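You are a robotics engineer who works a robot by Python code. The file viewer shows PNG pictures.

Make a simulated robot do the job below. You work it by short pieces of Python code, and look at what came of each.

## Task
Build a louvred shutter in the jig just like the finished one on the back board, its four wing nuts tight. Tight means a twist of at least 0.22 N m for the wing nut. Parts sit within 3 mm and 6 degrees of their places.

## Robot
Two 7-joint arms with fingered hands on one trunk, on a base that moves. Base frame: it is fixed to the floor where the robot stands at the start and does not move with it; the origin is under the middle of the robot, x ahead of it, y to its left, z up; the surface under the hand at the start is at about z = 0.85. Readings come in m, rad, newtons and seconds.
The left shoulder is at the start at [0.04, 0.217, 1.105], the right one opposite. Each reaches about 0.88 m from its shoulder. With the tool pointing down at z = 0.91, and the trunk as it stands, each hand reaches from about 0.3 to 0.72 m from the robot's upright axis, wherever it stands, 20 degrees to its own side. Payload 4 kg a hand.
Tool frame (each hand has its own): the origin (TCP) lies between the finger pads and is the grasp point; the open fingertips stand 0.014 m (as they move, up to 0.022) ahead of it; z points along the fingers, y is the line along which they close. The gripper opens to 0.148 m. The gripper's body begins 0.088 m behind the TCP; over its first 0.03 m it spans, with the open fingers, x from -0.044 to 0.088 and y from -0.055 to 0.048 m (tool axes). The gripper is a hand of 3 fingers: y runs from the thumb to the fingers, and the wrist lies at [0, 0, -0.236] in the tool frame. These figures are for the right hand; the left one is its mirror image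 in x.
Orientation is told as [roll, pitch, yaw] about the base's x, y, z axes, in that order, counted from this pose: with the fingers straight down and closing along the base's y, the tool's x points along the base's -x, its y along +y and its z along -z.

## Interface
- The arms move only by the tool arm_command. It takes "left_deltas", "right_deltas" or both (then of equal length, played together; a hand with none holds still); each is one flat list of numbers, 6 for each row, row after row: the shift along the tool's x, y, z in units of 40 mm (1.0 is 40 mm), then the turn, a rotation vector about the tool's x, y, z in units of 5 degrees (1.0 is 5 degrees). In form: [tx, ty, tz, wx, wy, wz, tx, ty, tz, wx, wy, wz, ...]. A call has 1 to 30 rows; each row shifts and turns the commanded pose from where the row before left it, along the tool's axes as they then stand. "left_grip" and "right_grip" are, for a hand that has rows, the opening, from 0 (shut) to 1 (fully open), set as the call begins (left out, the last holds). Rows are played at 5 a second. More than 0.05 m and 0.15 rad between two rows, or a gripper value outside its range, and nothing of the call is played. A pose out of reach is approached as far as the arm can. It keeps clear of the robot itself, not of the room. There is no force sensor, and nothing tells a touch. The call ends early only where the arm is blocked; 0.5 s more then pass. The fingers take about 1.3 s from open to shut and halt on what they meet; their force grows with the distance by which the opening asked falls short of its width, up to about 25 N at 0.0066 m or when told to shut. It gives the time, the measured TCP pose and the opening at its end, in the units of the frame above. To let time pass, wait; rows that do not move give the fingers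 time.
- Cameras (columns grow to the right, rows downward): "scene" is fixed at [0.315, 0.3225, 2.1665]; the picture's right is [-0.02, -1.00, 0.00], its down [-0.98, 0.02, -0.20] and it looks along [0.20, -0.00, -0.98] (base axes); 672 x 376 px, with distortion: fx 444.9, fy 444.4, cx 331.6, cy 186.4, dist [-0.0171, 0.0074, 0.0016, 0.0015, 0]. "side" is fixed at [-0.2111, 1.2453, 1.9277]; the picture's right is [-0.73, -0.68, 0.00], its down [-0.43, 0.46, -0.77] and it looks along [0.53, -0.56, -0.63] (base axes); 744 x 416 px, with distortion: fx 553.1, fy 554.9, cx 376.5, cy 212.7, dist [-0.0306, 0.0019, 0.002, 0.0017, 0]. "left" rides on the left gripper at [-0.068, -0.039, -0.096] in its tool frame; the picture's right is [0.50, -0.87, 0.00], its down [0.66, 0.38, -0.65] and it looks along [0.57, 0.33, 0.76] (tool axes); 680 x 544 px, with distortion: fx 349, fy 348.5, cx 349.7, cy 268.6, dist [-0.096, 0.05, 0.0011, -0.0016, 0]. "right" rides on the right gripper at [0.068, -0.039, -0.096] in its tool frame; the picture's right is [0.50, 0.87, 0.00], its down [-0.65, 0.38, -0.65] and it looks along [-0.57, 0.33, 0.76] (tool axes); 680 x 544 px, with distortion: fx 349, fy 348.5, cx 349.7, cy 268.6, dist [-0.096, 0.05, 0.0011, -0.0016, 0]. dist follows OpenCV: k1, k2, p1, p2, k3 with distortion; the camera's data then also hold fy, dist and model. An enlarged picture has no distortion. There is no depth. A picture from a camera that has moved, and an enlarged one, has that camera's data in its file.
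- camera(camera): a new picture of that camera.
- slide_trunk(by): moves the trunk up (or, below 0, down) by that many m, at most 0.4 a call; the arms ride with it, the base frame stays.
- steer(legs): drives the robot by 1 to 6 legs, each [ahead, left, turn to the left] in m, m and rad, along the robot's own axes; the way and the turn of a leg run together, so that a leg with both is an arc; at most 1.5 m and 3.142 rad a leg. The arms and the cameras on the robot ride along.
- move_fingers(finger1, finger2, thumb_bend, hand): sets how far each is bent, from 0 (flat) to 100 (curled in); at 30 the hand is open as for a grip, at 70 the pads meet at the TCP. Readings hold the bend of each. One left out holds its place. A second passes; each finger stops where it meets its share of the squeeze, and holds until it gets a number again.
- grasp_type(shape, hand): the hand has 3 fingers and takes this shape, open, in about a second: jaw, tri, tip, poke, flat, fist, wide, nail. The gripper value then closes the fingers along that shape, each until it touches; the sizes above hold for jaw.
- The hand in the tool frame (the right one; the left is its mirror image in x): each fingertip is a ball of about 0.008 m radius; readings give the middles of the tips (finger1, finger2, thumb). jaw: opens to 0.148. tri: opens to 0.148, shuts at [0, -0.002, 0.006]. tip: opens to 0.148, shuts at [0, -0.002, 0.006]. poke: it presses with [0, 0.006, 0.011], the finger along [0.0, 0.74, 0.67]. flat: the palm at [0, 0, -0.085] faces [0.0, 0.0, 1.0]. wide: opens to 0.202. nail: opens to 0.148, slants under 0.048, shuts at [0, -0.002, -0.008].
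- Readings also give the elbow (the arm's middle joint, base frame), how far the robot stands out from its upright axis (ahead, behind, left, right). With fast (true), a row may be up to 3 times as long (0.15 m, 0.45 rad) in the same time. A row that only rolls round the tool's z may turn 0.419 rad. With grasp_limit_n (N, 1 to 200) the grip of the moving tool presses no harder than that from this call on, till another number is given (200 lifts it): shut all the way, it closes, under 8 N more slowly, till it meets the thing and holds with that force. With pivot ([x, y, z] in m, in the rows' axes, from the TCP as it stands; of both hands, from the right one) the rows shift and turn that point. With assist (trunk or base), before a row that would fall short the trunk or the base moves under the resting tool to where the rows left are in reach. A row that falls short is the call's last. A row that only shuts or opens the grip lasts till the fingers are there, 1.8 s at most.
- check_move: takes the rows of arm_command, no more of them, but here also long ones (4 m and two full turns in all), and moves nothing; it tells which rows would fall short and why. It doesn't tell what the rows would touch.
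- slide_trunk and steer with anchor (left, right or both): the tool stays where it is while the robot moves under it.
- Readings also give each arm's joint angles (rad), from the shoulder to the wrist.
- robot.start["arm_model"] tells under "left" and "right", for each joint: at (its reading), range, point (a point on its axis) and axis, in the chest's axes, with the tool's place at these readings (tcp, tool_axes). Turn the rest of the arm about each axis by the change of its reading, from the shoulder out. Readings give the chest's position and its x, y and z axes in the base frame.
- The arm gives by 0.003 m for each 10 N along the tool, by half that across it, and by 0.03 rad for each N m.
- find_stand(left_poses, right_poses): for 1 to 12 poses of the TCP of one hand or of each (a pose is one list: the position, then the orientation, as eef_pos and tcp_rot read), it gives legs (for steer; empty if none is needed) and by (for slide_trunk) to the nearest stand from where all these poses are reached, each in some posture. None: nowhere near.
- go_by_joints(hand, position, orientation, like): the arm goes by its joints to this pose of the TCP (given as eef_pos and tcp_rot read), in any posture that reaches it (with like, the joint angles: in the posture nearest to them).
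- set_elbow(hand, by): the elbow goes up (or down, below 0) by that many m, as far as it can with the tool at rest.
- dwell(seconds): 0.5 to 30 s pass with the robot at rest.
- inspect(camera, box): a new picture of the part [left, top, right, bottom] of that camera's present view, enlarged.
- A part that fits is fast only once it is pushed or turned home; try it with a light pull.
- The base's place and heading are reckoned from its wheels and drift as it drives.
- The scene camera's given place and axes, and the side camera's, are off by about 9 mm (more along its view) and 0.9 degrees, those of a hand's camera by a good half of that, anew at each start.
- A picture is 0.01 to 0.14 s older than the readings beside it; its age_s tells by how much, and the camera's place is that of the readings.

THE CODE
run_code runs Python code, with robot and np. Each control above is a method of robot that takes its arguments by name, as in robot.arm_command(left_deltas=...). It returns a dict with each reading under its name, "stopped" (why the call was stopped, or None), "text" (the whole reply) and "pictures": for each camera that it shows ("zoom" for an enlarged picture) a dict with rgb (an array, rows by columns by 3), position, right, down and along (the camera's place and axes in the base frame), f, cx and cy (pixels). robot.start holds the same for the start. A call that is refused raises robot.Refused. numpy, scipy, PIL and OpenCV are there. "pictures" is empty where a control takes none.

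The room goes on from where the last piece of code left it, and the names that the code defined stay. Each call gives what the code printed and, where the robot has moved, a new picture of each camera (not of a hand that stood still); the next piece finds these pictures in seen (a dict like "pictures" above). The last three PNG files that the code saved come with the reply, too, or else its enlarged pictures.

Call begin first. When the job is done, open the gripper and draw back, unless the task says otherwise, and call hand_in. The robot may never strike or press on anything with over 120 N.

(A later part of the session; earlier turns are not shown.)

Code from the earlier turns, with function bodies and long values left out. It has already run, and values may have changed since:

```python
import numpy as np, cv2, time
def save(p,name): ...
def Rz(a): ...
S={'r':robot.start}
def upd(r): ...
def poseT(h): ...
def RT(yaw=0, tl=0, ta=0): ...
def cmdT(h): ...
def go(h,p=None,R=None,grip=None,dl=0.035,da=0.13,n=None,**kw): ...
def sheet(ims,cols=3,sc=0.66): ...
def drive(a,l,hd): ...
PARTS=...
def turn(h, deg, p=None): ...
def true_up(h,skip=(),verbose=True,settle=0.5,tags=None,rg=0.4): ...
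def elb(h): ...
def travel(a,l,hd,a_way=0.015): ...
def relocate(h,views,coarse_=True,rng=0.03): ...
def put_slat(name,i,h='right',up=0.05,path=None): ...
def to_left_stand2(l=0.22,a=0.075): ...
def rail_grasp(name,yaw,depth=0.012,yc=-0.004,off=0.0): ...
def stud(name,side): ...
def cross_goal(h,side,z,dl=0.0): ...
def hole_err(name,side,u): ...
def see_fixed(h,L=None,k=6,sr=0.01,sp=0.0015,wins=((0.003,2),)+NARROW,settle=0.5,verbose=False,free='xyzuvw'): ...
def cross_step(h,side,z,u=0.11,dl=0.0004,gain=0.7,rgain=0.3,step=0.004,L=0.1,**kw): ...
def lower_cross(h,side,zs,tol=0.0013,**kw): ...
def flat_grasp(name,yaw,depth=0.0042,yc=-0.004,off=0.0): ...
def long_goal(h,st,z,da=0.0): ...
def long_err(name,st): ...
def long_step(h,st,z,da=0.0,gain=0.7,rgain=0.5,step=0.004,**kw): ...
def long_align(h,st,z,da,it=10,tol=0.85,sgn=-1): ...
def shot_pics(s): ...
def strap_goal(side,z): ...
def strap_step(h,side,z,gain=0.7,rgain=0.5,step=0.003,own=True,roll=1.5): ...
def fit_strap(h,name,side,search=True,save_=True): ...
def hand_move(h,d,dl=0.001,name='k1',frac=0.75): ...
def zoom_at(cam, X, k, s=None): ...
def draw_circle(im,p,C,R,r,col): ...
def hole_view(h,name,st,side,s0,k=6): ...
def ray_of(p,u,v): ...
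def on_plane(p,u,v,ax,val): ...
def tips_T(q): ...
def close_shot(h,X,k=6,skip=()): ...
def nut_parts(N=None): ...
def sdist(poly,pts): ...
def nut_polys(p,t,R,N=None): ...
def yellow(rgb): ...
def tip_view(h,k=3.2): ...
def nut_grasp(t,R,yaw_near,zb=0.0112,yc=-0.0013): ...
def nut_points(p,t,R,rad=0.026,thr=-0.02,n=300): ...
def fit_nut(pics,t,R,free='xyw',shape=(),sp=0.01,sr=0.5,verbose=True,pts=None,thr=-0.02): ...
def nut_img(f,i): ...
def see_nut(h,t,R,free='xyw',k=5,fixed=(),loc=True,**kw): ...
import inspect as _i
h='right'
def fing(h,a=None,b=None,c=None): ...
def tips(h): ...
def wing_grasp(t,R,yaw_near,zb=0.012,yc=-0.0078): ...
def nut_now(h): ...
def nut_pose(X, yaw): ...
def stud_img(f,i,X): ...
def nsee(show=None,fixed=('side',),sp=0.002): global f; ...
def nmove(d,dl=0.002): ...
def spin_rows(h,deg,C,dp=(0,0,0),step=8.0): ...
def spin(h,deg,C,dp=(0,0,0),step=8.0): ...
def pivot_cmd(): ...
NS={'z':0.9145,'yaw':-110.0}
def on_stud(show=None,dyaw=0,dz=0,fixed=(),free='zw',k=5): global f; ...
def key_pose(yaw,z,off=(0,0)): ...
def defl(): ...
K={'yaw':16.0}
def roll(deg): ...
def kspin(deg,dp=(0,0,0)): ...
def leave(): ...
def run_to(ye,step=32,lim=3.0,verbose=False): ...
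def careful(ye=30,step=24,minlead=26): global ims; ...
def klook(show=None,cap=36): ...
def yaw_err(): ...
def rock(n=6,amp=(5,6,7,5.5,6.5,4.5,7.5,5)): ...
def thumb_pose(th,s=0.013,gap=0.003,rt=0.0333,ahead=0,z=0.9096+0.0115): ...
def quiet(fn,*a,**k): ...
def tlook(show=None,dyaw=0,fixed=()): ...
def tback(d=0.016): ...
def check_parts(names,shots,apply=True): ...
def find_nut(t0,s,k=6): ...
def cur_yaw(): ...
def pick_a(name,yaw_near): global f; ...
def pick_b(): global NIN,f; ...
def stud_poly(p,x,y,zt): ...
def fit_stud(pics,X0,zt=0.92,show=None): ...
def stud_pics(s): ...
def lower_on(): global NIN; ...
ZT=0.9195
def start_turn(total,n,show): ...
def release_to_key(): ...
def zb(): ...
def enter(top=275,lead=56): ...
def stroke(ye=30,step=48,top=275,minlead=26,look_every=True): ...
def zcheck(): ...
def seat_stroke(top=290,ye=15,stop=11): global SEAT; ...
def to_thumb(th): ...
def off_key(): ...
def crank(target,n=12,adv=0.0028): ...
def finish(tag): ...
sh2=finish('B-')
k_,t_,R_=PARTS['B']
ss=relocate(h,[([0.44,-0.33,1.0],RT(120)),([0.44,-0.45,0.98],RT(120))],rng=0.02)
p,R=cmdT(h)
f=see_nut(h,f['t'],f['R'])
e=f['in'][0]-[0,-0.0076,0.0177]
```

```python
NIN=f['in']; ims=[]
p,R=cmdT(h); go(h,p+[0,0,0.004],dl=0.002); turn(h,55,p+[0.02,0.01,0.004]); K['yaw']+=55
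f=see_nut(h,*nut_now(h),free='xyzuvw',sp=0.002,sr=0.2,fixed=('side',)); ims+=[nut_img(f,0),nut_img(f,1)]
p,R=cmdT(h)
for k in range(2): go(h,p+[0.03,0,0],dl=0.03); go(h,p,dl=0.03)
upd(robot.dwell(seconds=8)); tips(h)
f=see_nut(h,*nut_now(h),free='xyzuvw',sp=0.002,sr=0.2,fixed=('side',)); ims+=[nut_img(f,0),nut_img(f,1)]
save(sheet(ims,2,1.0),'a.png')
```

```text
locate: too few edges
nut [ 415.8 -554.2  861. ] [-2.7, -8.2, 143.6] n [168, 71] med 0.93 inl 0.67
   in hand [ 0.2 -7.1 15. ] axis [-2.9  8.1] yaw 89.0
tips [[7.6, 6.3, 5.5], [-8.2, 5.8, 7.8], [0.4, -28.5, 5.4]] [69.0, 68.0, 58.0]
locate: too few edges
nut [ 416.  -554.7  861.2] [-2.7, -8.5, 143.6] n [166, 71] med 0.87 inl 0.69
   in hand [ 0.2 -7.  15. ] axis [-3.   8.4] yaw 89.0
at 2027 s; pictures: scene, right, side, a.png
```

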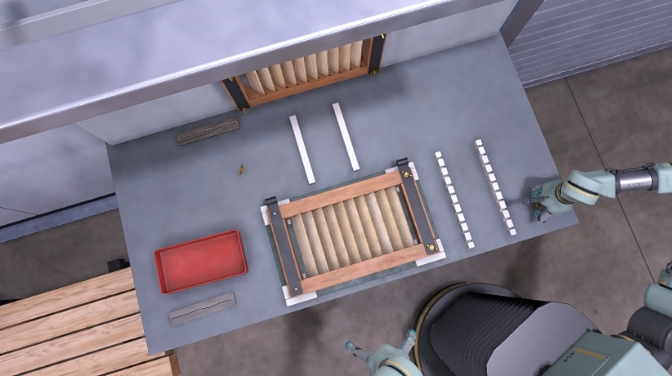

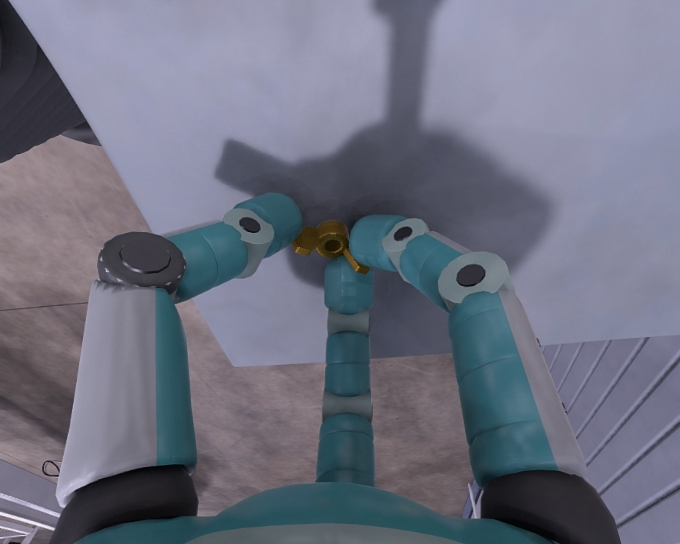

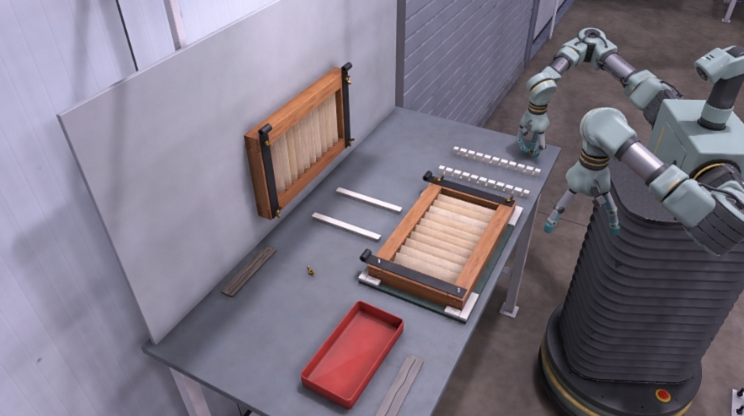

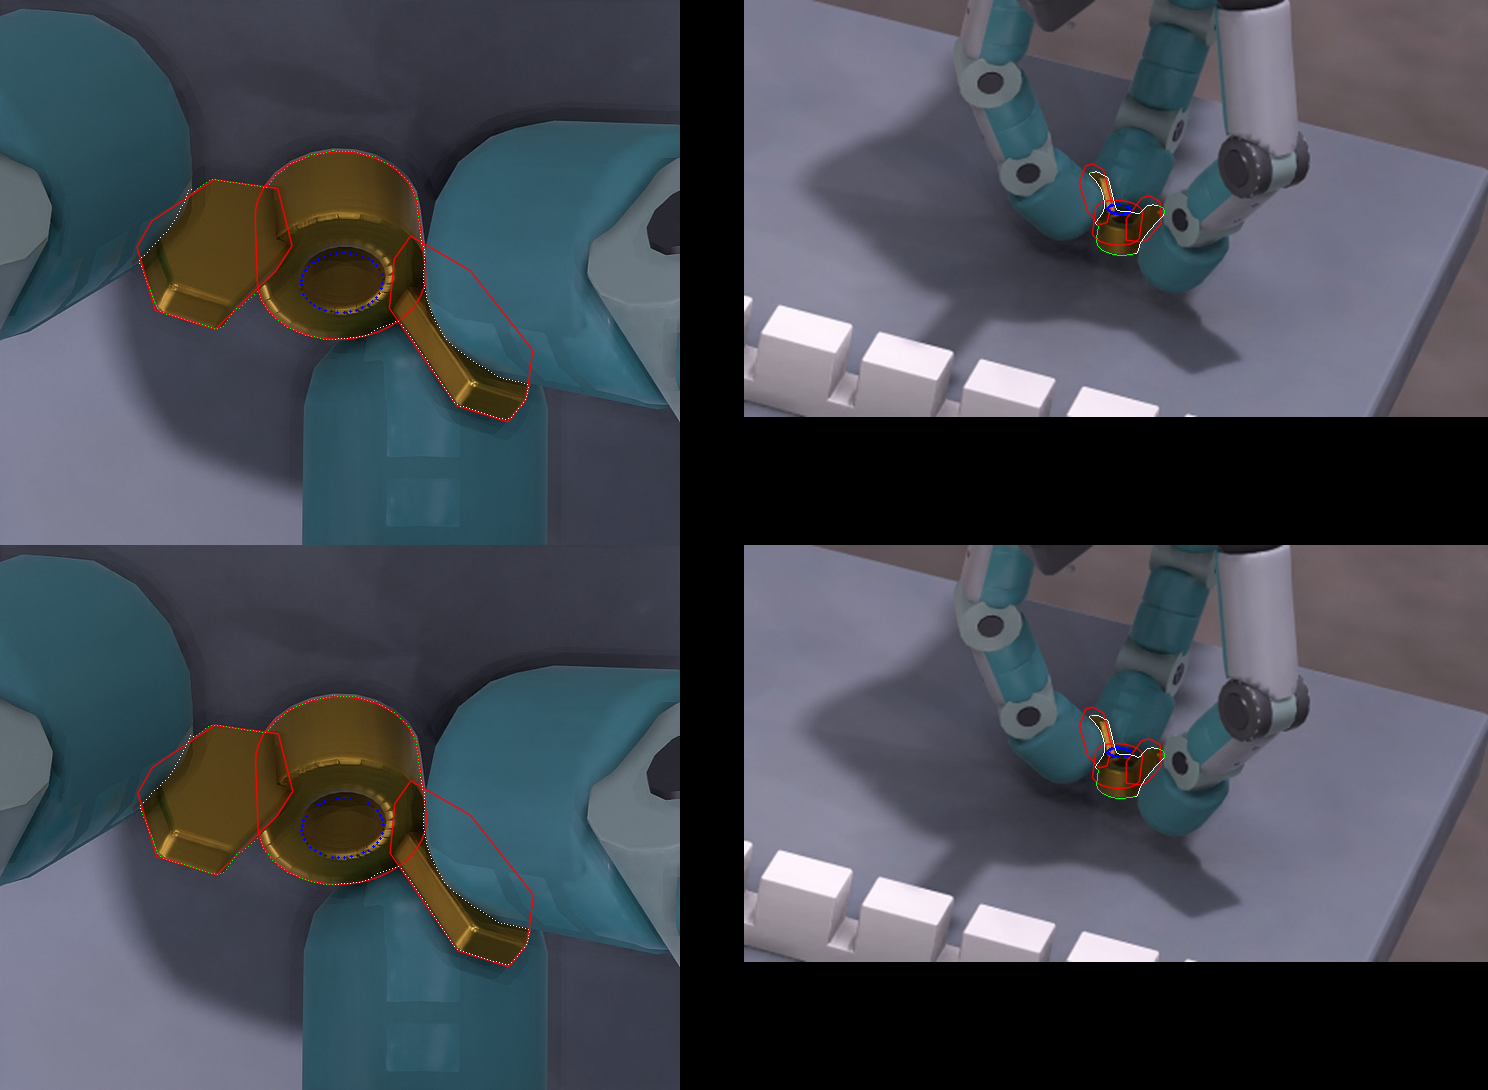

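```python
p,R=cmdT(h); go(h,[p[0],p[1],1.0],dl=0.02); go(h,[0.50,-0.50,1.0],dl=0.025)
travel(0.035,-0.10,60); K['yaw']+=36; print(cmdT(h)[0],cur_yaw())
ss=relocate(h,[([0.47,0.17,1.0],RT(268)),([0.42,0.19,0.985],RT(300))],rng=0.03); K['yaw']=300
print([s_.q for s_ in ss]); tips(h)
f=see_nut(h,*nut_now(h),free='xyzuvw',sp=0.002,sr=0.2,fixed=('side',)); save(sheet([nut_img(f,0),nut_img(f,1)],2,1.0),'a.png')
print(S['r'][h+'_joint angles'],elb(h))
```

```text
base [ 0.038 -0.1  ] 60.0
[0.55538086 0.16389669 0.99989294] 268.26936138667213
coarse [10.715  0.012 -0.002  0.   ]
locate right n 995 med 0.14 inl 0.90 shift [-0.9  0.5 -0.8 -3.1 -0.6  5.3] sd [0.3 0.1 0.2 0.4 1.  0.6]
W -0.2111 [ 0.0238 -0.1605  0.0002] dz -0.0008
locate right n 630 med 0.17 inl 0.82 shift [ 0.6 -0.3 -1.1 -2.7 -2.4  0.6] sd [0.2 0.1 0.2 0.5 0.7 0.4]
W -0.2108 [ 0.0242 -0.1608  0.0002] dz -0.001
 true-cmd [[-1.1, -2.9, -0.9, -1.7, -0.9, 3.6], [0.7, -1.8, -1.3, -5.9, 2.5, -1.8]]
base [ 0.04  -0.097] 59.7
[(995, np.float64(0.13698734474906246), np.float64(0.9035175879396985)), (630, np.float64(0.16750223880520396), np.float64(0.8222222222222222))]
tips [[7.6, 6.3, 5.5], [-8.2, 5.8, 7.8], [0.4, -28.5, 5.4]] [69.0, 68.0, 58.0]
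nut [414.4 186.  969.9] [-10.2, -3.7, -143.0] n [221, 241] med 6.97 inl 0.26
   in hand [ 1.6 -6.6 13.8] axis [-9.8  4.5] yaw 82.9
[2.1, 0.689, -1.908, 1.946, -1.721, 1.735, -1.995] [ 0.563 -0.053  1.247]
at 2039 s; pictures: scene, right, left, side, a.png
```

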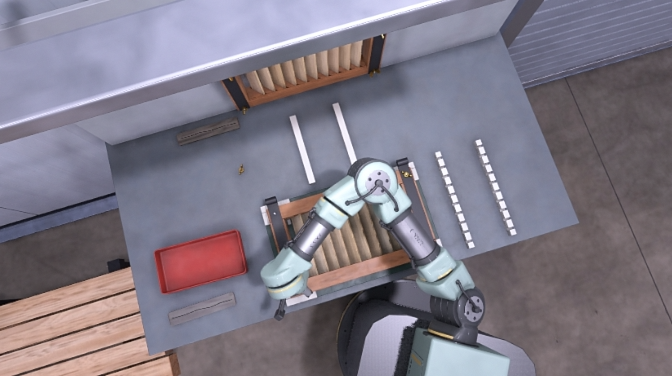

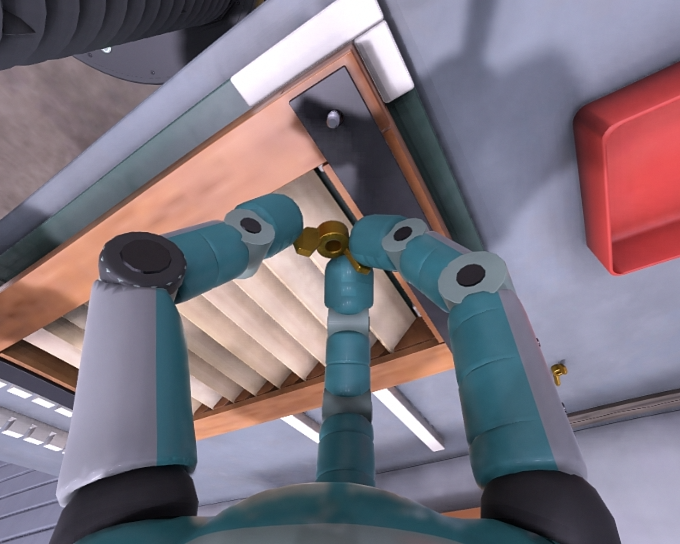

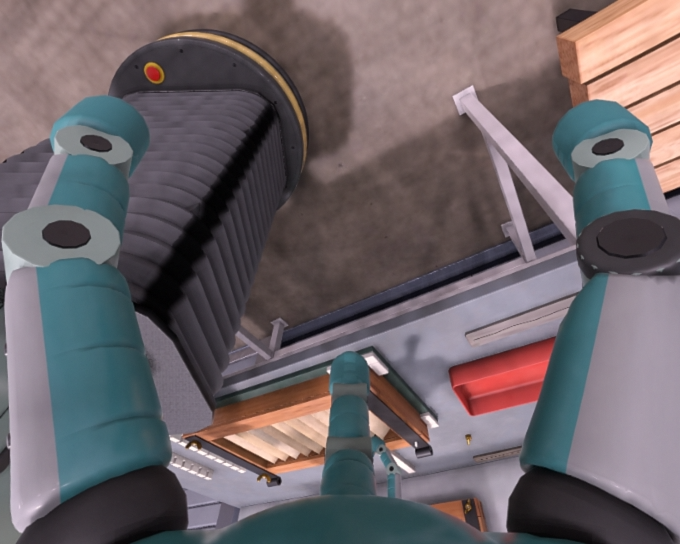

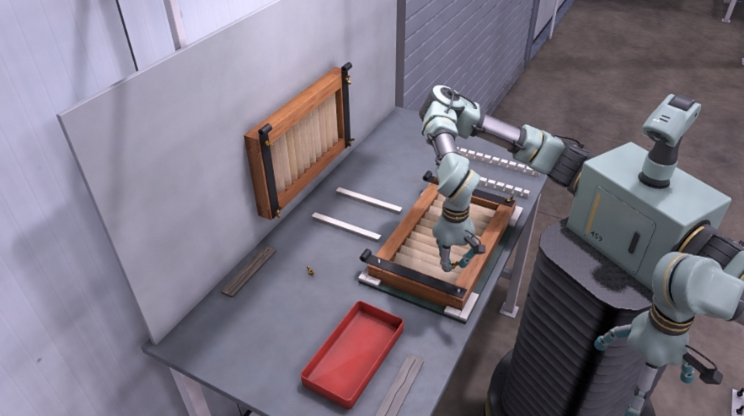

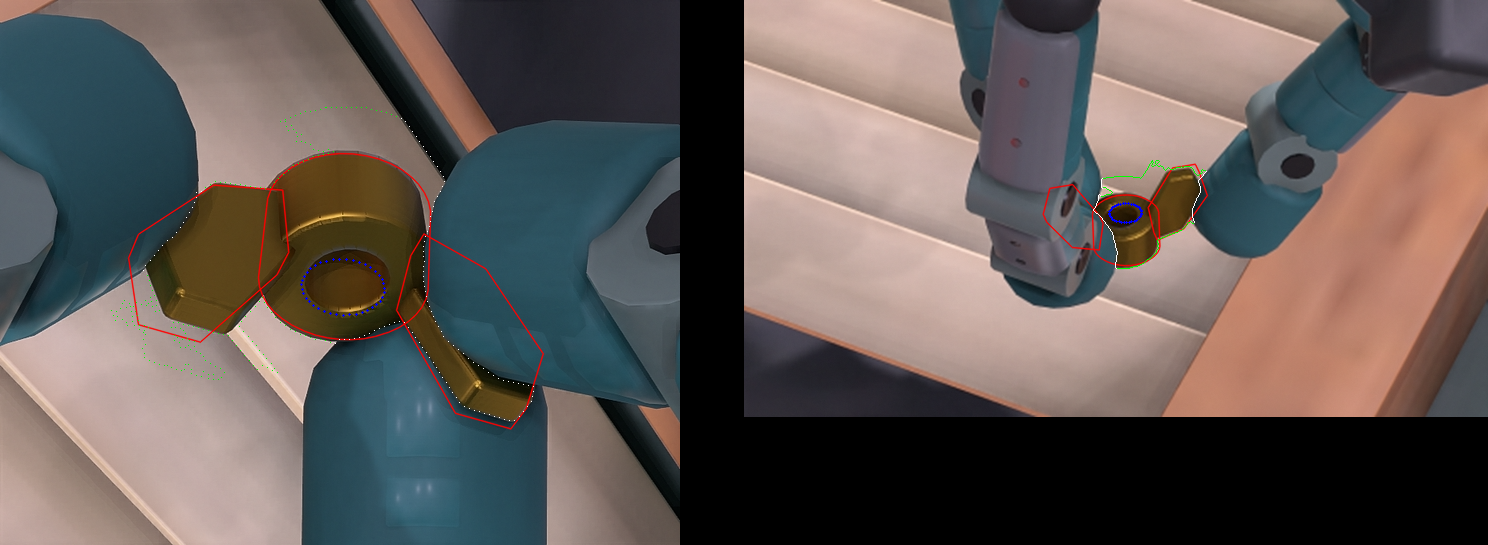

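```python
X=stud('A',1).copy(); print(X); YAW=295
go(h,*nut_pose([X[0],X[1],ZT+0.025],YAW),dl=0.012); K['yaw']=YAW; s=true_up(h)
go(h,*nut_pose([X[0],X[1],ZT+0.017],YAW),dl=0.01); s=true_up(h); ims=[]
o=fit_stud(stud_pics(s),X,show=ims); print(S['r'][h+'_joint angles'])
nsee(ims); save(sheet(ims,2,1.0),'a.png')
```

```text
[0.39012394 0.19803161 0.862     ]
true-cmd [ 0.5  1.2  0.5  0.2  2.6 -2.1] n 783 med 0.17 inl 0.84
true-cmd [ 0.4 -0.3 -0.5 -0.4  2.2 -2.6] n 813 med 0.17 inl 0.81
stud [389.85 197.95 919.06] med 0.06 mm
[2.063, 0.545, -1.932, 2.03, -1.859, 1.716, -1.679]
nut [387.4 199.9 939.6] [-7.4, -6.0, -151.7] n [230, 208] med 4.14 inl 0.28
   in hand [ 2.6 -8.2 11.9] axis [-10.7  14. ] yaw 85.8
   vs stud [-2.8  1.8 20.1] tcp [-0.  0. -0.]
at 2043 s; pictures: scene, right, side, a.png
```

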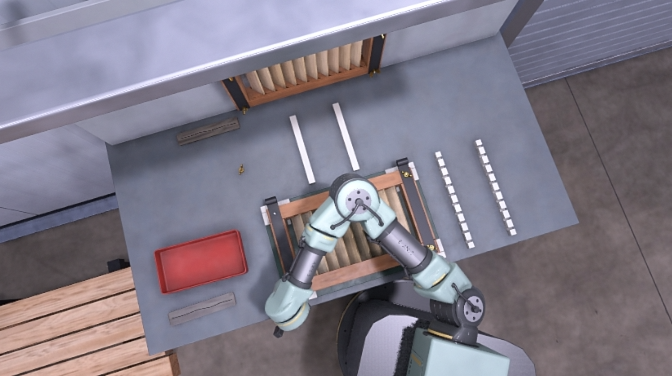

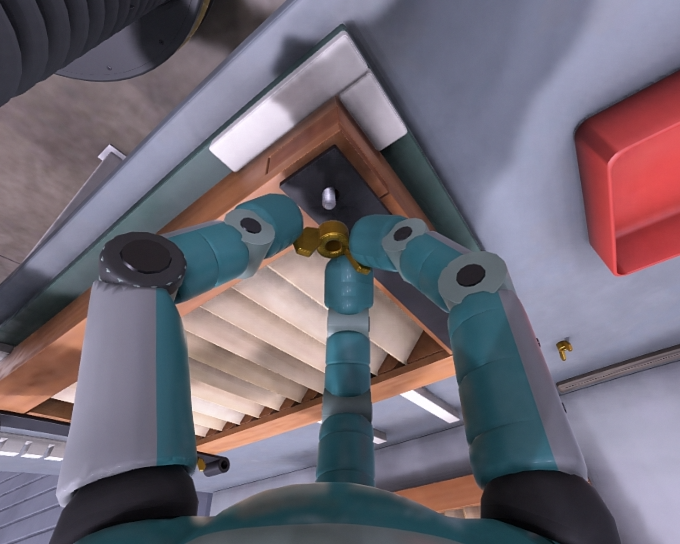

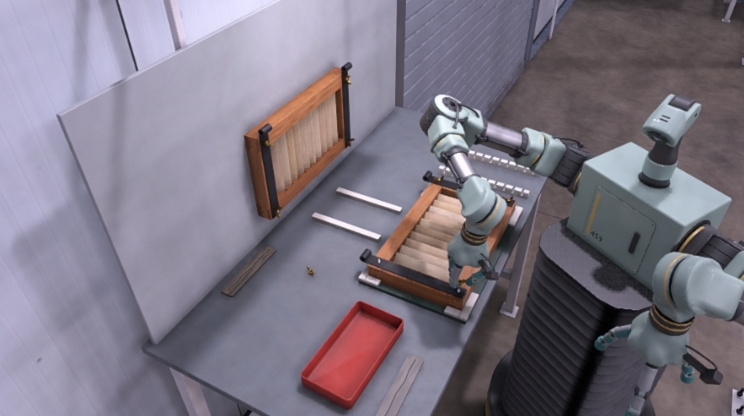

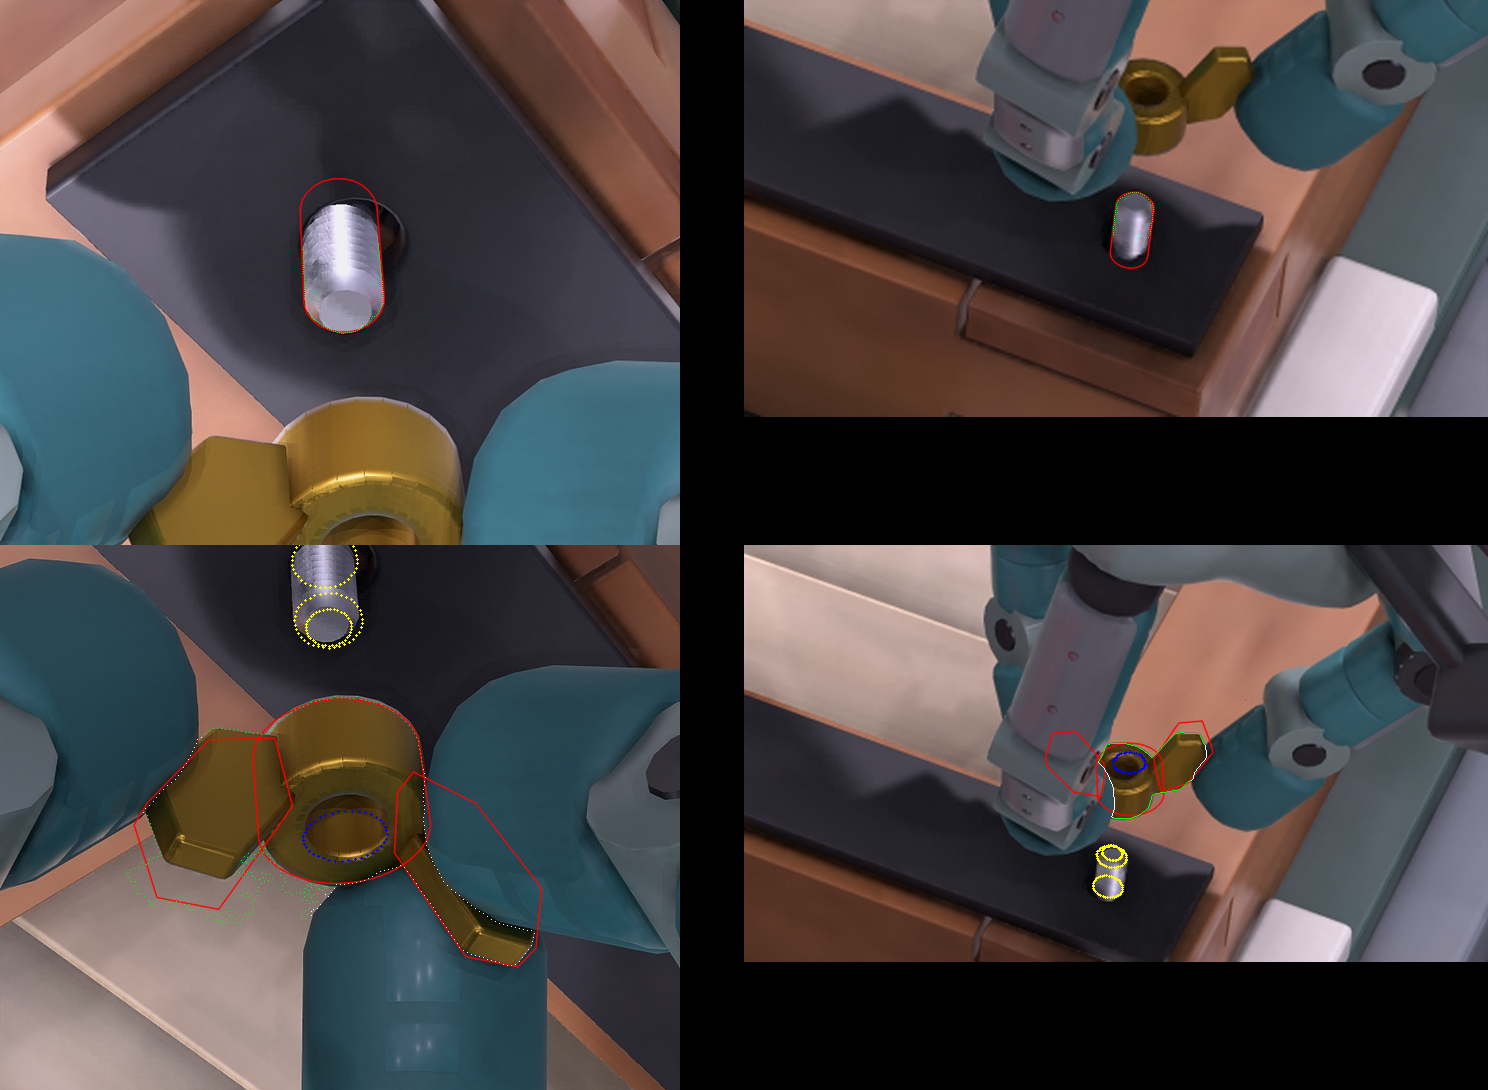

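```python
src=_i.getsource(nut_points).replace("m=ndi.binary_opening(y>thr,","b_=cv2.GaussianBlur(p['rgb'].astype(np.float32),(0,0),1.0); sat=(b_[...,1]-b_[...,2])/(b_[...,1]+b_[...,2]+8); m=ndi.binary_opening((y>thr)&(sat>np.where(b_[...,1]>40,0.14,0.10)),")
exec(src)
ims=[]; nsee(ims); NIN=f['in']; nsee(ims); save(sheet(ims,2,1.0),'a.png')
```

```text
nut [390.1 198.2 936.9] [0.9, -1.5, -154.6] n [162, 207] med 0.70 inl 0.88
   in hand [ 0.1 -6.8 15.1] axis [-2.9  9.3] yaw 89.0
   vs stud [-0.   0.2 17.4] tcp [-0.  0.  0.]
nut [390.1 198.2 937. ] [0.8, -1.5, -154.5] n [162, 207] med 0.62 inl 0.88
   in hand [ 0.1 -6.8 15. ] axis [-2.9  9.3] yaw 89.0
   vs stud [-0.   0.2 17.5] tcp [-0.  0.  0.]
at 2043 s; pictures: a.png
```

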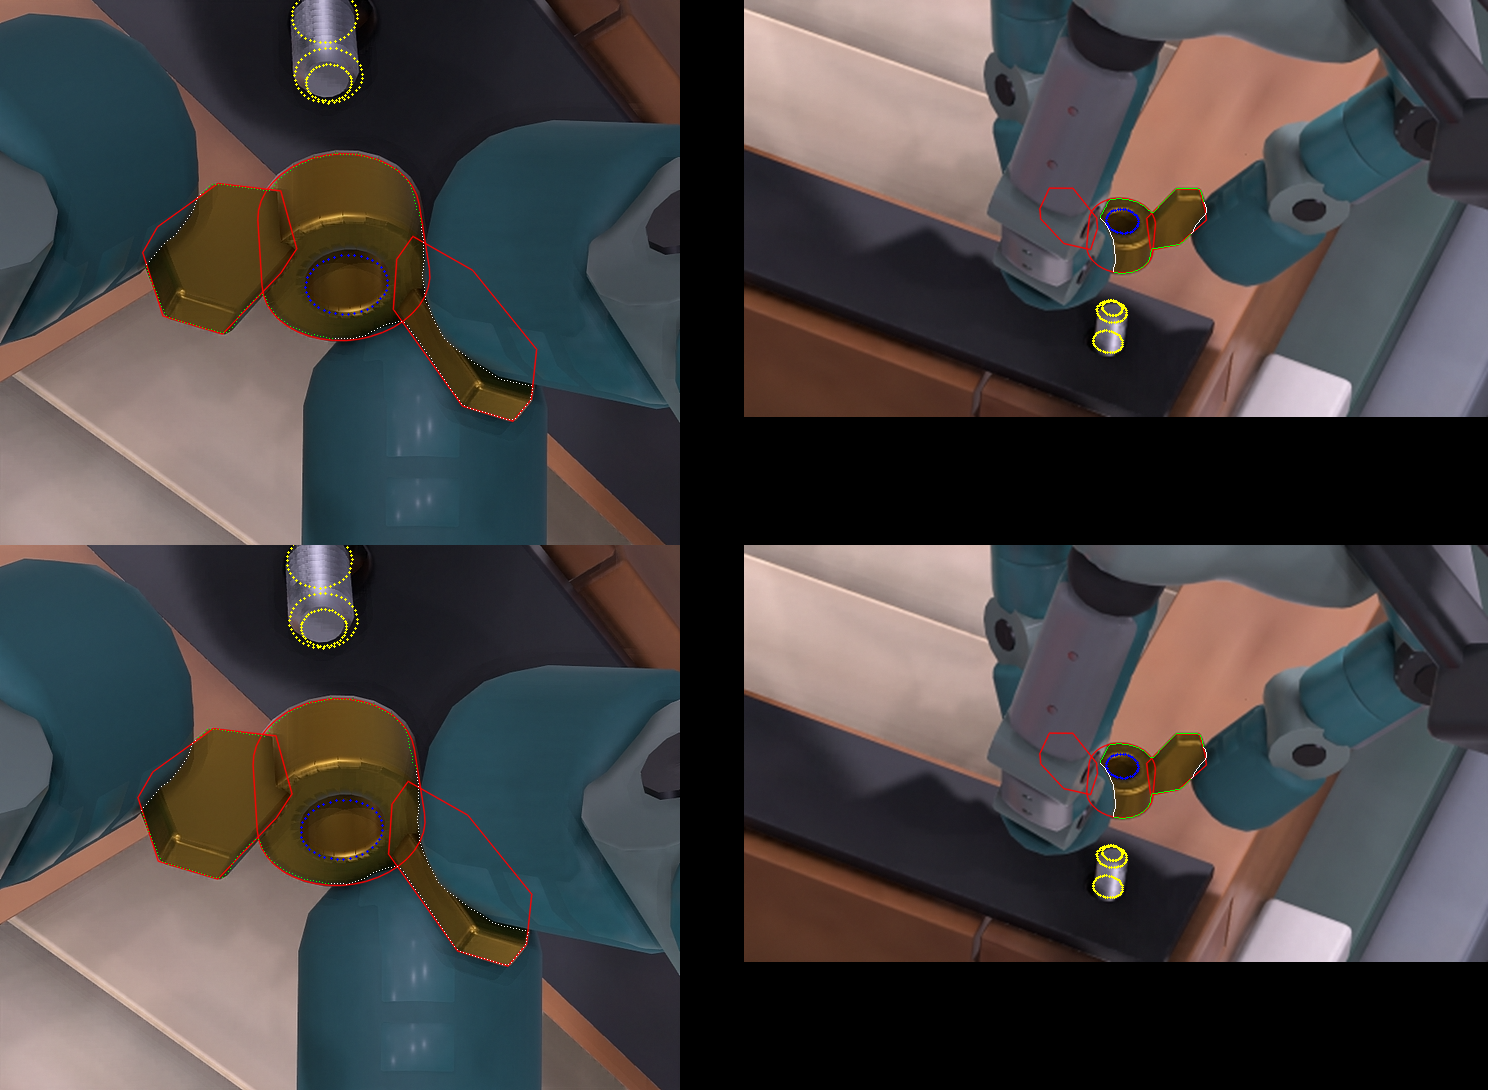

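```python
X[:2]=[0.3899,0.1980]; NIN=f['in']
go(h,*nut_pose([X[0],X[1],ZT+0.012],YAW),dl=0.005); nsee()
ims=lower_on(); tips(h); save(sheet(ims,2,1.0),'a.png')
```

```text
nut [389.6 197.6 931.3] [0.4, 0.0, -154.4] n [163, 202] med 0.58 inl 0.86
   in hand [ 0.1 -6.8 15.1] axis [-2.9  9.3] yaw 89.0
   vs stud [-0.3 -0.4 11.8] tcp [-0.3 -0.3 -0.2]
nut [389.5 198.  926. ] [0.3, -0.2, -154.5] n [164, 201] med 0.64 inl 0.85
   in hand [ 0.1 -6.8 15.1] axis [-2.9  9.4] yaw 89.0
   vs stud [-0.4 -0.   6.5] tcp [-0.6 -0.4 -0.7]
nut [390.5 198.5 922.2] [0.3, -0.4, -154.8] n [162, 203] med 0.58 inl 0.87
   in hand [ 0.2 -6.9 14.9] axis [-2.9  9.7] yaw 89.3
   vs stud [0.6 0.5 2.7] tcp [ 0.1  0.  -1.1]
nut [390.6 198.5 922.1] [0.3, -0.4, -154.9] n [162, 201] med 0.58 inl 0.87
   in hand [ 0.2 -6.9 14.9] axis [-2.9  9.7] yaw 89.3
   vs stud [0.7 0.5 2.6] tcp [ 0.7  0.3 -1.3]
nut [390.2 197.8 922.5] [0.3, -0.2, -154.6] n [162, 201] med 0.58 inl 0.87
   in hand [ 0.1 -6.8 15. ] axis [-2.9  9.5] yaw 89.1
   vs stud [ 0.3 -0.2  3. ] tcp [ 0.7  0.1 -0.8]
nut [389.6 198.5 920.6] [0.2, -0.6, -154.9] n [163, 202] med 0.61 inl 0.87
   in hand [ 0.2 -6.9 14.9] axis [-3.   9.8] yaw 89.4
   vs stud [-0.3  0.5  1.1] tcp [ 0.4  0.6 -0.6]
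nut [389.1 197.7 919.3] [0.1, -0.5, -154.9] n [164, 197] med 0.60 inl 0.86
   in hand [ 0.2 -6.9 14.9] axis [-3.1  9.8] yaw 89.4
   vs stud [-0.8 -0.3 -0.2] tcp [-0.4  0.2  0.3]
nut [389.6 198.1 916.3] [-0.1, -0.8, -155.2] n [163, 198] med 0.66 inl 0.86
   in hand [ 0.3 -7.  14.9] axis [-3.3 10. ] yaw 89.6
   vs stud [-0.3  0.1 -3.2] tcp [-0.3  0.4 -0.2]
nut [389.6 198.1 914.8] [-0.7, -1.5, -155.2] n [162, 197] med 0.60 inl 0.90
   in hand [ 0.5 -7.4 14.9] axis [-3.9 10.7] yaw 89.6
   vs stud [-0.3  0.1 -4.7] tcp [-0.1  0.3 -0.6]
nut [389.6 198.1 914.8] [-0.8, -1.5, -155.2] n [162, 200] med 0.62 inl 0.88
   in hand [ 0.4 -7.4 14.8] axis [-3.9 10.7] yaw 89.6
   vs stud [-0.3  0.1 -4.7] tcp [-0.2  0.4 -0. ]
nut [389.6 198.1 914.8] [-0.7, -1.4, -155.1] n [160, 222] med 0.62 inl 0.82
   in hand [ 0.6 -7.4 14.6] axis [-3.9 10.7] yaw 89.5
   vs stud [-0.3  0.1 -4.7] tcp [-0.2  0.3  0.4]
nut [389.6 198.  914.8] [-0.8, -1.5, -155.2] n [159, 221] med 0.67 inl 0.84
   in hand [ 0.8 -7.4 14.6] axis [-3.9 10.7] yaw 89.6
   vs stud [-0.3  0.  -4.7] tcp [-0.4  0.1  1. ]
nut [389.6 198.  914.7] [-0.6, -1.4, -155.1] n [156, 192] med 0.58 inl 0.89
   in hand [ 0.9 -7.2 14.1] axis [-3.8 10.6] yaw 89.5
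   vs stud [-0.3 -0.  -4.8] tcp [-0.5 -0.1  1. ]
tips [[8.1, 4.9, 5.9], [-8.3, 4.8, 7.1], [0.2, -26.5, 4.7]] [69.0, 69.0, 59.0]
at 2050 s; pictures: scene, right, side, a.png
```

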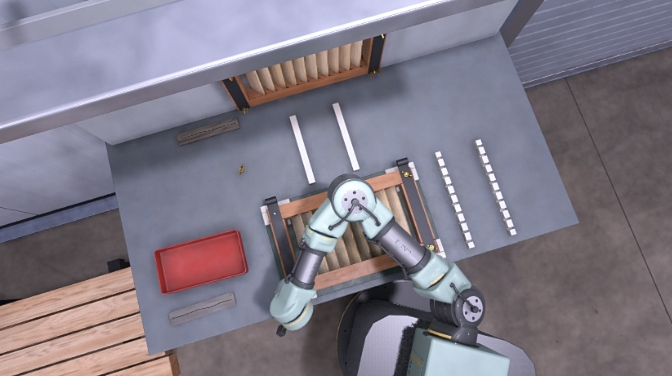

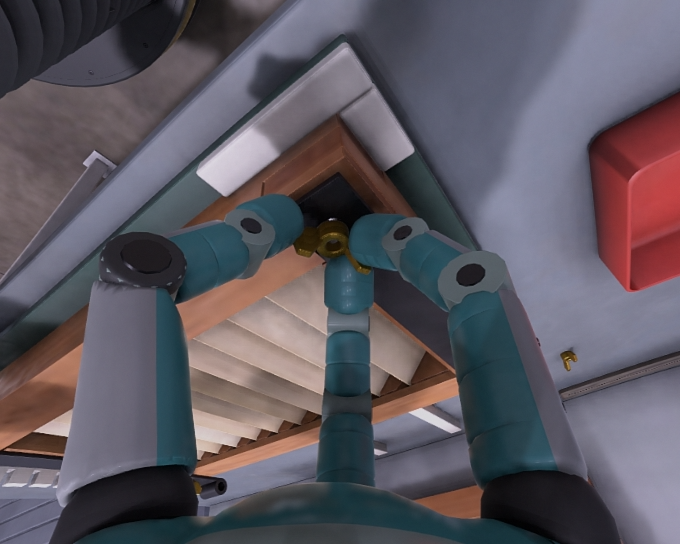

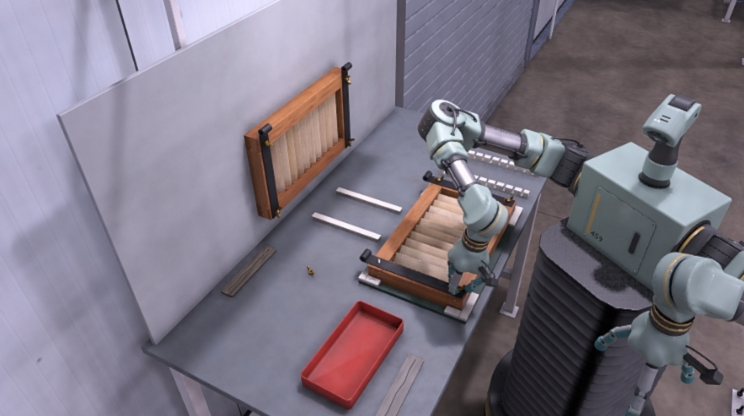

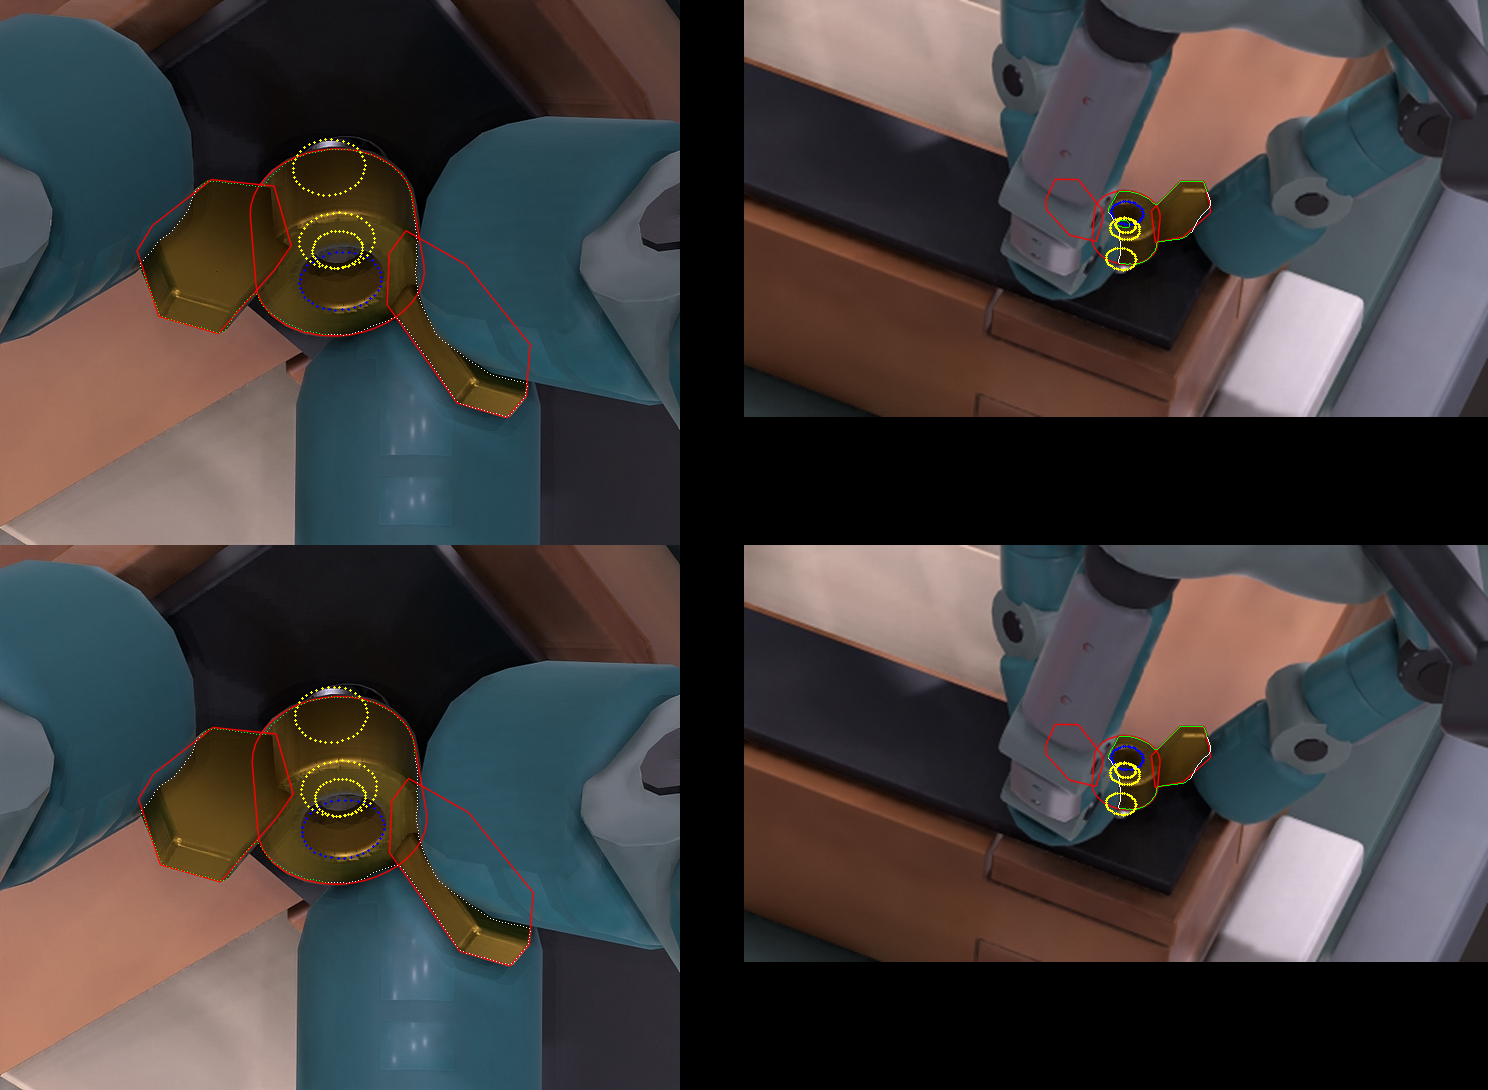

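```python
NS.update(z=f['t'][2],yaw=float(np.degrees(np.arctan2(f['R'][1,0],f['R'][0,0])))); Y0=NS['yaw']; Z0=(0.9146,Y0); print(Y0)
X[:2]=[0.3897,0.1980]; nmove([0,0,0.0008]); nsee()
ims=[]; start_turn(111,3,ims); tips(h)
save(sheet(ims,2,0.9),'a.png')
```

```text
-155.06083622053214
nut [389.6 198.  914.7] [-0.7, -1.4, -155.0] n [155, 195] med 0.57 inl 0.88
   in hand [ 1.1 -7.1 13.9] axis [-3.8 10.6] yaw 89.4
   vs stud [-0.1  0.  -4.8] tcp [-0.5 -0.2 -0. ]
nut [390.2 198.4 914.8] [-1.1, -1.0, -179.2] n [198, 138] med 1.10 inl 0.74
   in hand [-0.6 -7.4 14.7] axis [-3.9 10.8] yaw 76.8
   z 914.82 yaw -179.2 tcp-cmd [0.4 1.  1. ] q7 -1.086
   e [-0.8  0.7  0. ]
nut [389.9 197.9 914.3] [-1.1, -1.5, 145.5] n [200, 182] med 1.02 inl 0.79
   in hand [-1.1 -6.6 15.2] axis [-3.5 11.1] yaw 74.9
   z 914.32 yaw -214.5 tcp-cmd [0.9 1.5 0.9] q7 -0.553
   e [-1.3 -0.9  0. ]
nut [389.7 197.5 913.8] [-1.4, 0.5, 113.8] n [199, 177] med 1.42 inl 0.60
   in hand [-1.  -6.6 15.7] axis [-4.1  9.4] yaw 69.7
   z 913.76 yaw -246.2 tcp-cmd [1.5 1.1 0.9] q7 0.03
   e [-1.  -0.9  0. ]
tips [[11.2, 3.6, 7.1], [-5.9, 6.9, 6.0], [-0.5, -29.0, 5.5]] [68.0, 70.0, 59.0]
at 2055 s; pictures: scene, right, side, a.png
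```

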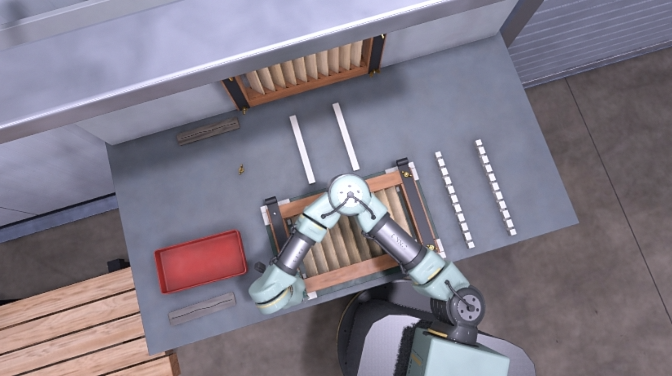

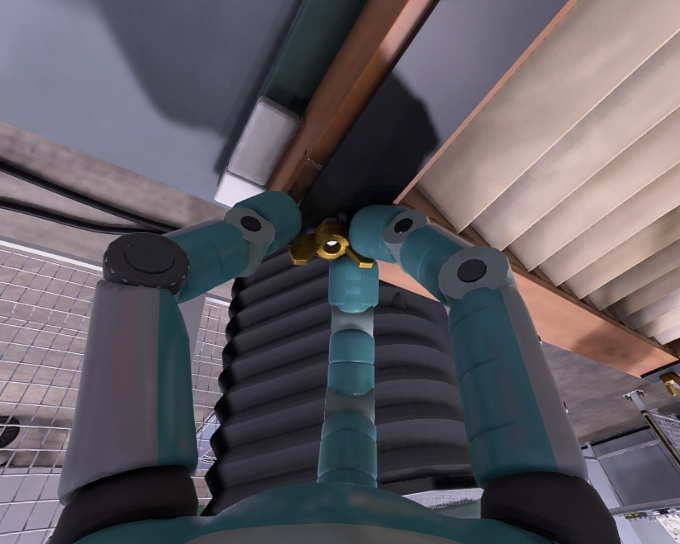

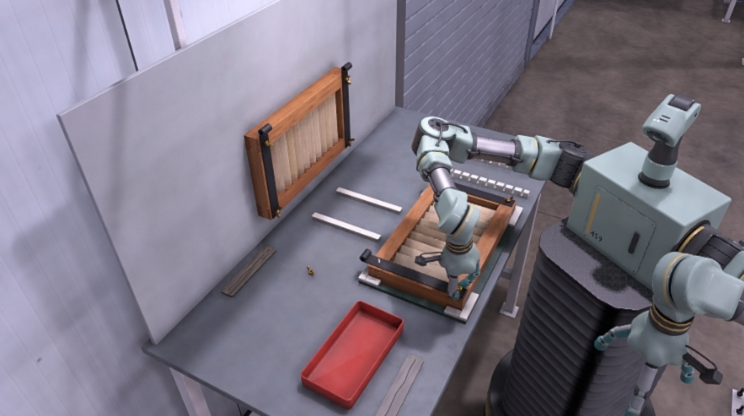

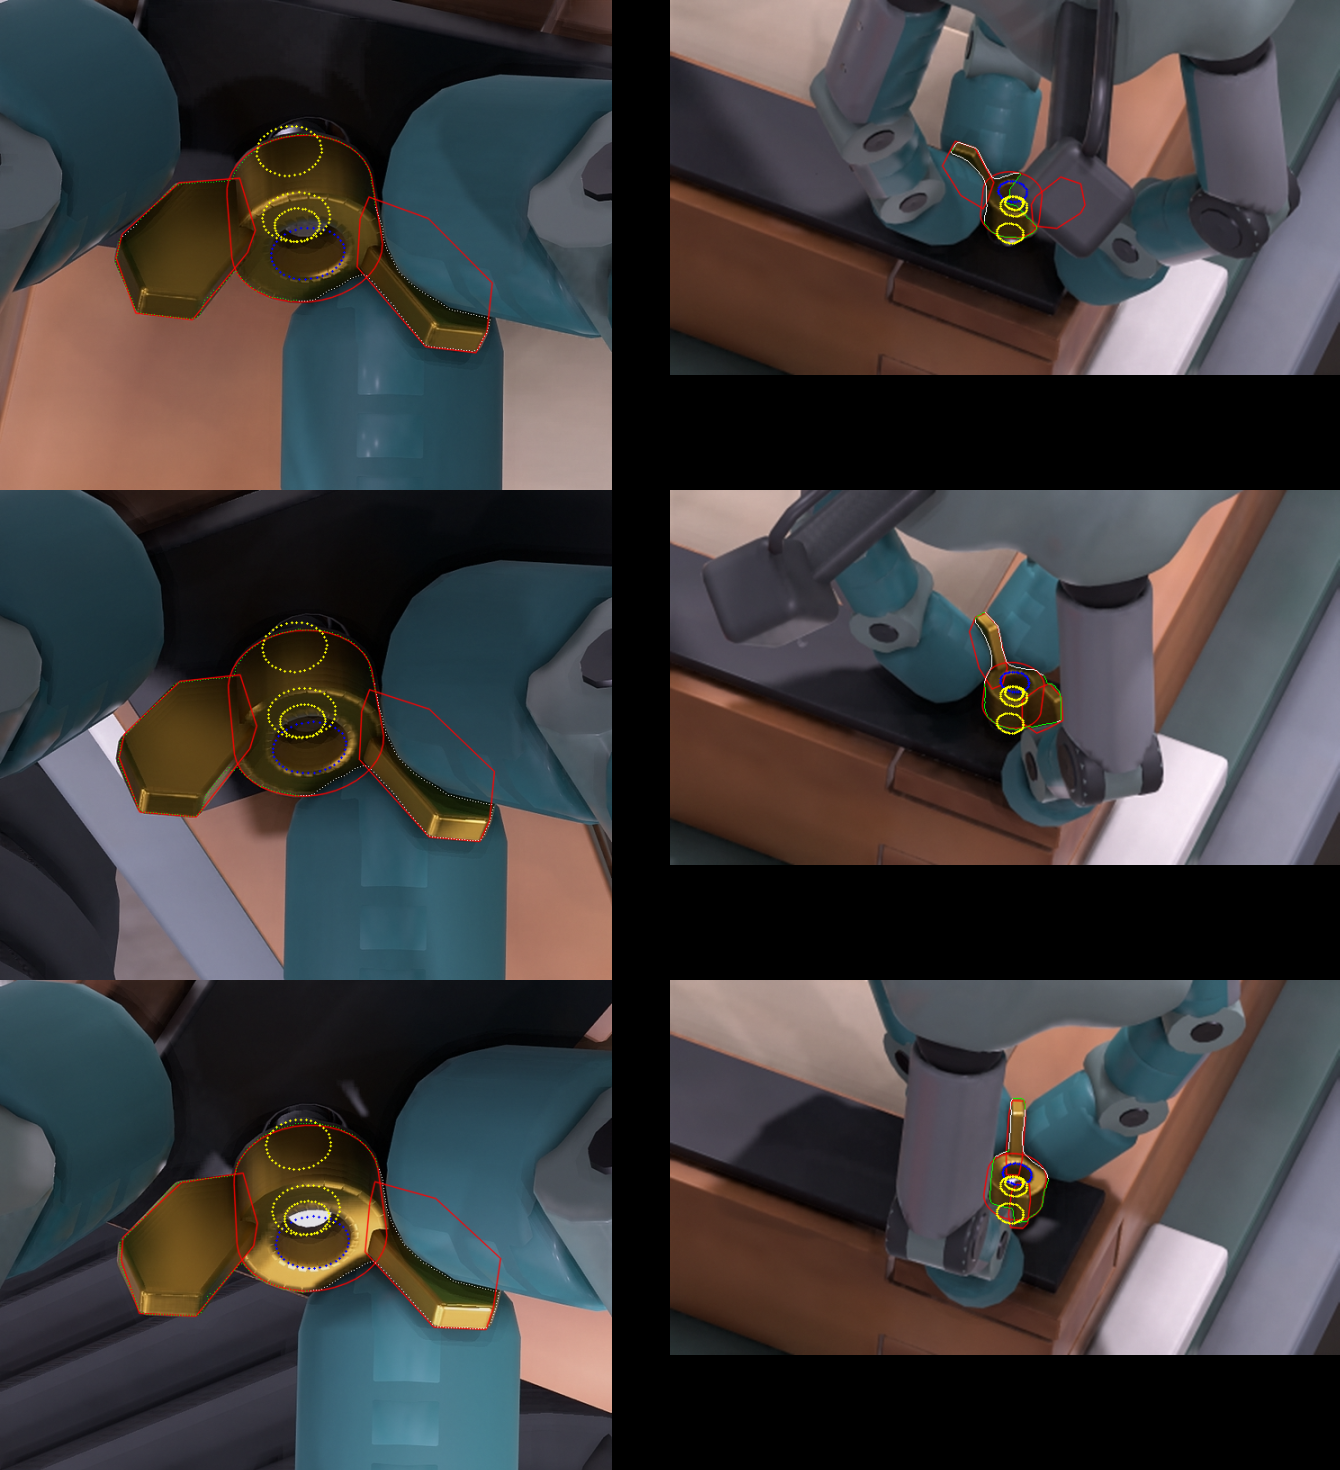

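```python
release_to_key(); ims=[]; NS['z']=0.9143; on_stud(ims,free='xyzuvw',fixed=('side',))
for k in range(5):
    ok=stroke(ye=80,top=320); zcheck()
    if not ok: break
    leave()
save(sheet(ims,2,0.9),'a.png')
```

```text
tips [[16.1, 9.2, 7.6], [-12.3, 8.4, 5.9], [0.5, -37.3, 6.4]] [64.0, 66.0, 54.0]
tips [[20.8, 12.6, 5.9], [-20.5, 12.0, 5.3], [-0.4, -87.2, -2.1]] [61.0, 61.0, 38.0]
tips [[16.0, 9.4, 6.5], [-16.0, 9.6, 5.7], [0.3, -112.4, -14.4]] [64.0, 64.0, 30.0]
tips [[15.5, 9.3, 5.3], [-15.1, 8.3, 5.9], [0.1, -117.8, -19.9]] [65.0, 65.0, 8.0]
[-0.3 -0.4  0.6 -0.3 -0.5  0.1]
true-cmd [ 1.   1.5  0.7 -0.5 -3.6 -3.3] n 534 med 0.34 inl 0.67
nut [389.1 198.6 916.2] [-0.5, -1.0, 112.9] n [498, 116] med 0.75 inl 0.89
   in hand [-0.5  9.5 54.9] axis [-0.1  1.1] yaw 79.0
   z 916.16 yaw -247.1 tcp-cmd [-1.5 -0.   0. ] q7 -0.026
hand 80.0 (cam -0.03, read -0.06) nut -316.0 lead 36.0 nutxy [ 0.3 -0.4] centre [ 0.7  0.7 12.4] defl [-1.2 -2.2 -1.1  0.4  0.3  0.4] med 1.3
    z seen 913.55 model 914.16
hand 80.0 (cam -0.10, read -0.00) nut -499.1 lead 39.0 nutxy [ 0.2 -0.3] centre [ 0.1 -0.  12. ] defl [ 0.3  0.2  0.2 -0.2 -0.6  0.4] med 1.1
    z seen 913.14 model 913.66
hand 80.0 (cam +0.08, read +0.23) nut -676.3 lead 36.3 nutxy [ 0.3 -0.4] centre [ 0.7  0.3 12.1] defl [-0.6 -1.6 -0.9  0.4  0.   0.5] med 1.4
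    z seen 912.49 model 913.16
hand 80.0 (cam +0.23, read +0.34) nut -856.6 lead 36.8 nutxy [ 0.2 -0.4] centre [ 0.9  0.5 11.5] defl [-1.  -0.7  1.3 -0.   0.3  0. ] med 1.2
    z seen 912.09 model 912.66
hand 80.0 (cam +0.18, read +0.23) nut -1032.2 lead 32.4 nutxy [ 0.3 -0.4] centre [ 0.  -0.3 11.4] defl [-0.4 -1.8  0.8  1.3 -0.9  1.6] med 1.1
    z seen 911.50 model 912.16
at 2131 s; pictures: scene, right, side, a.png
```

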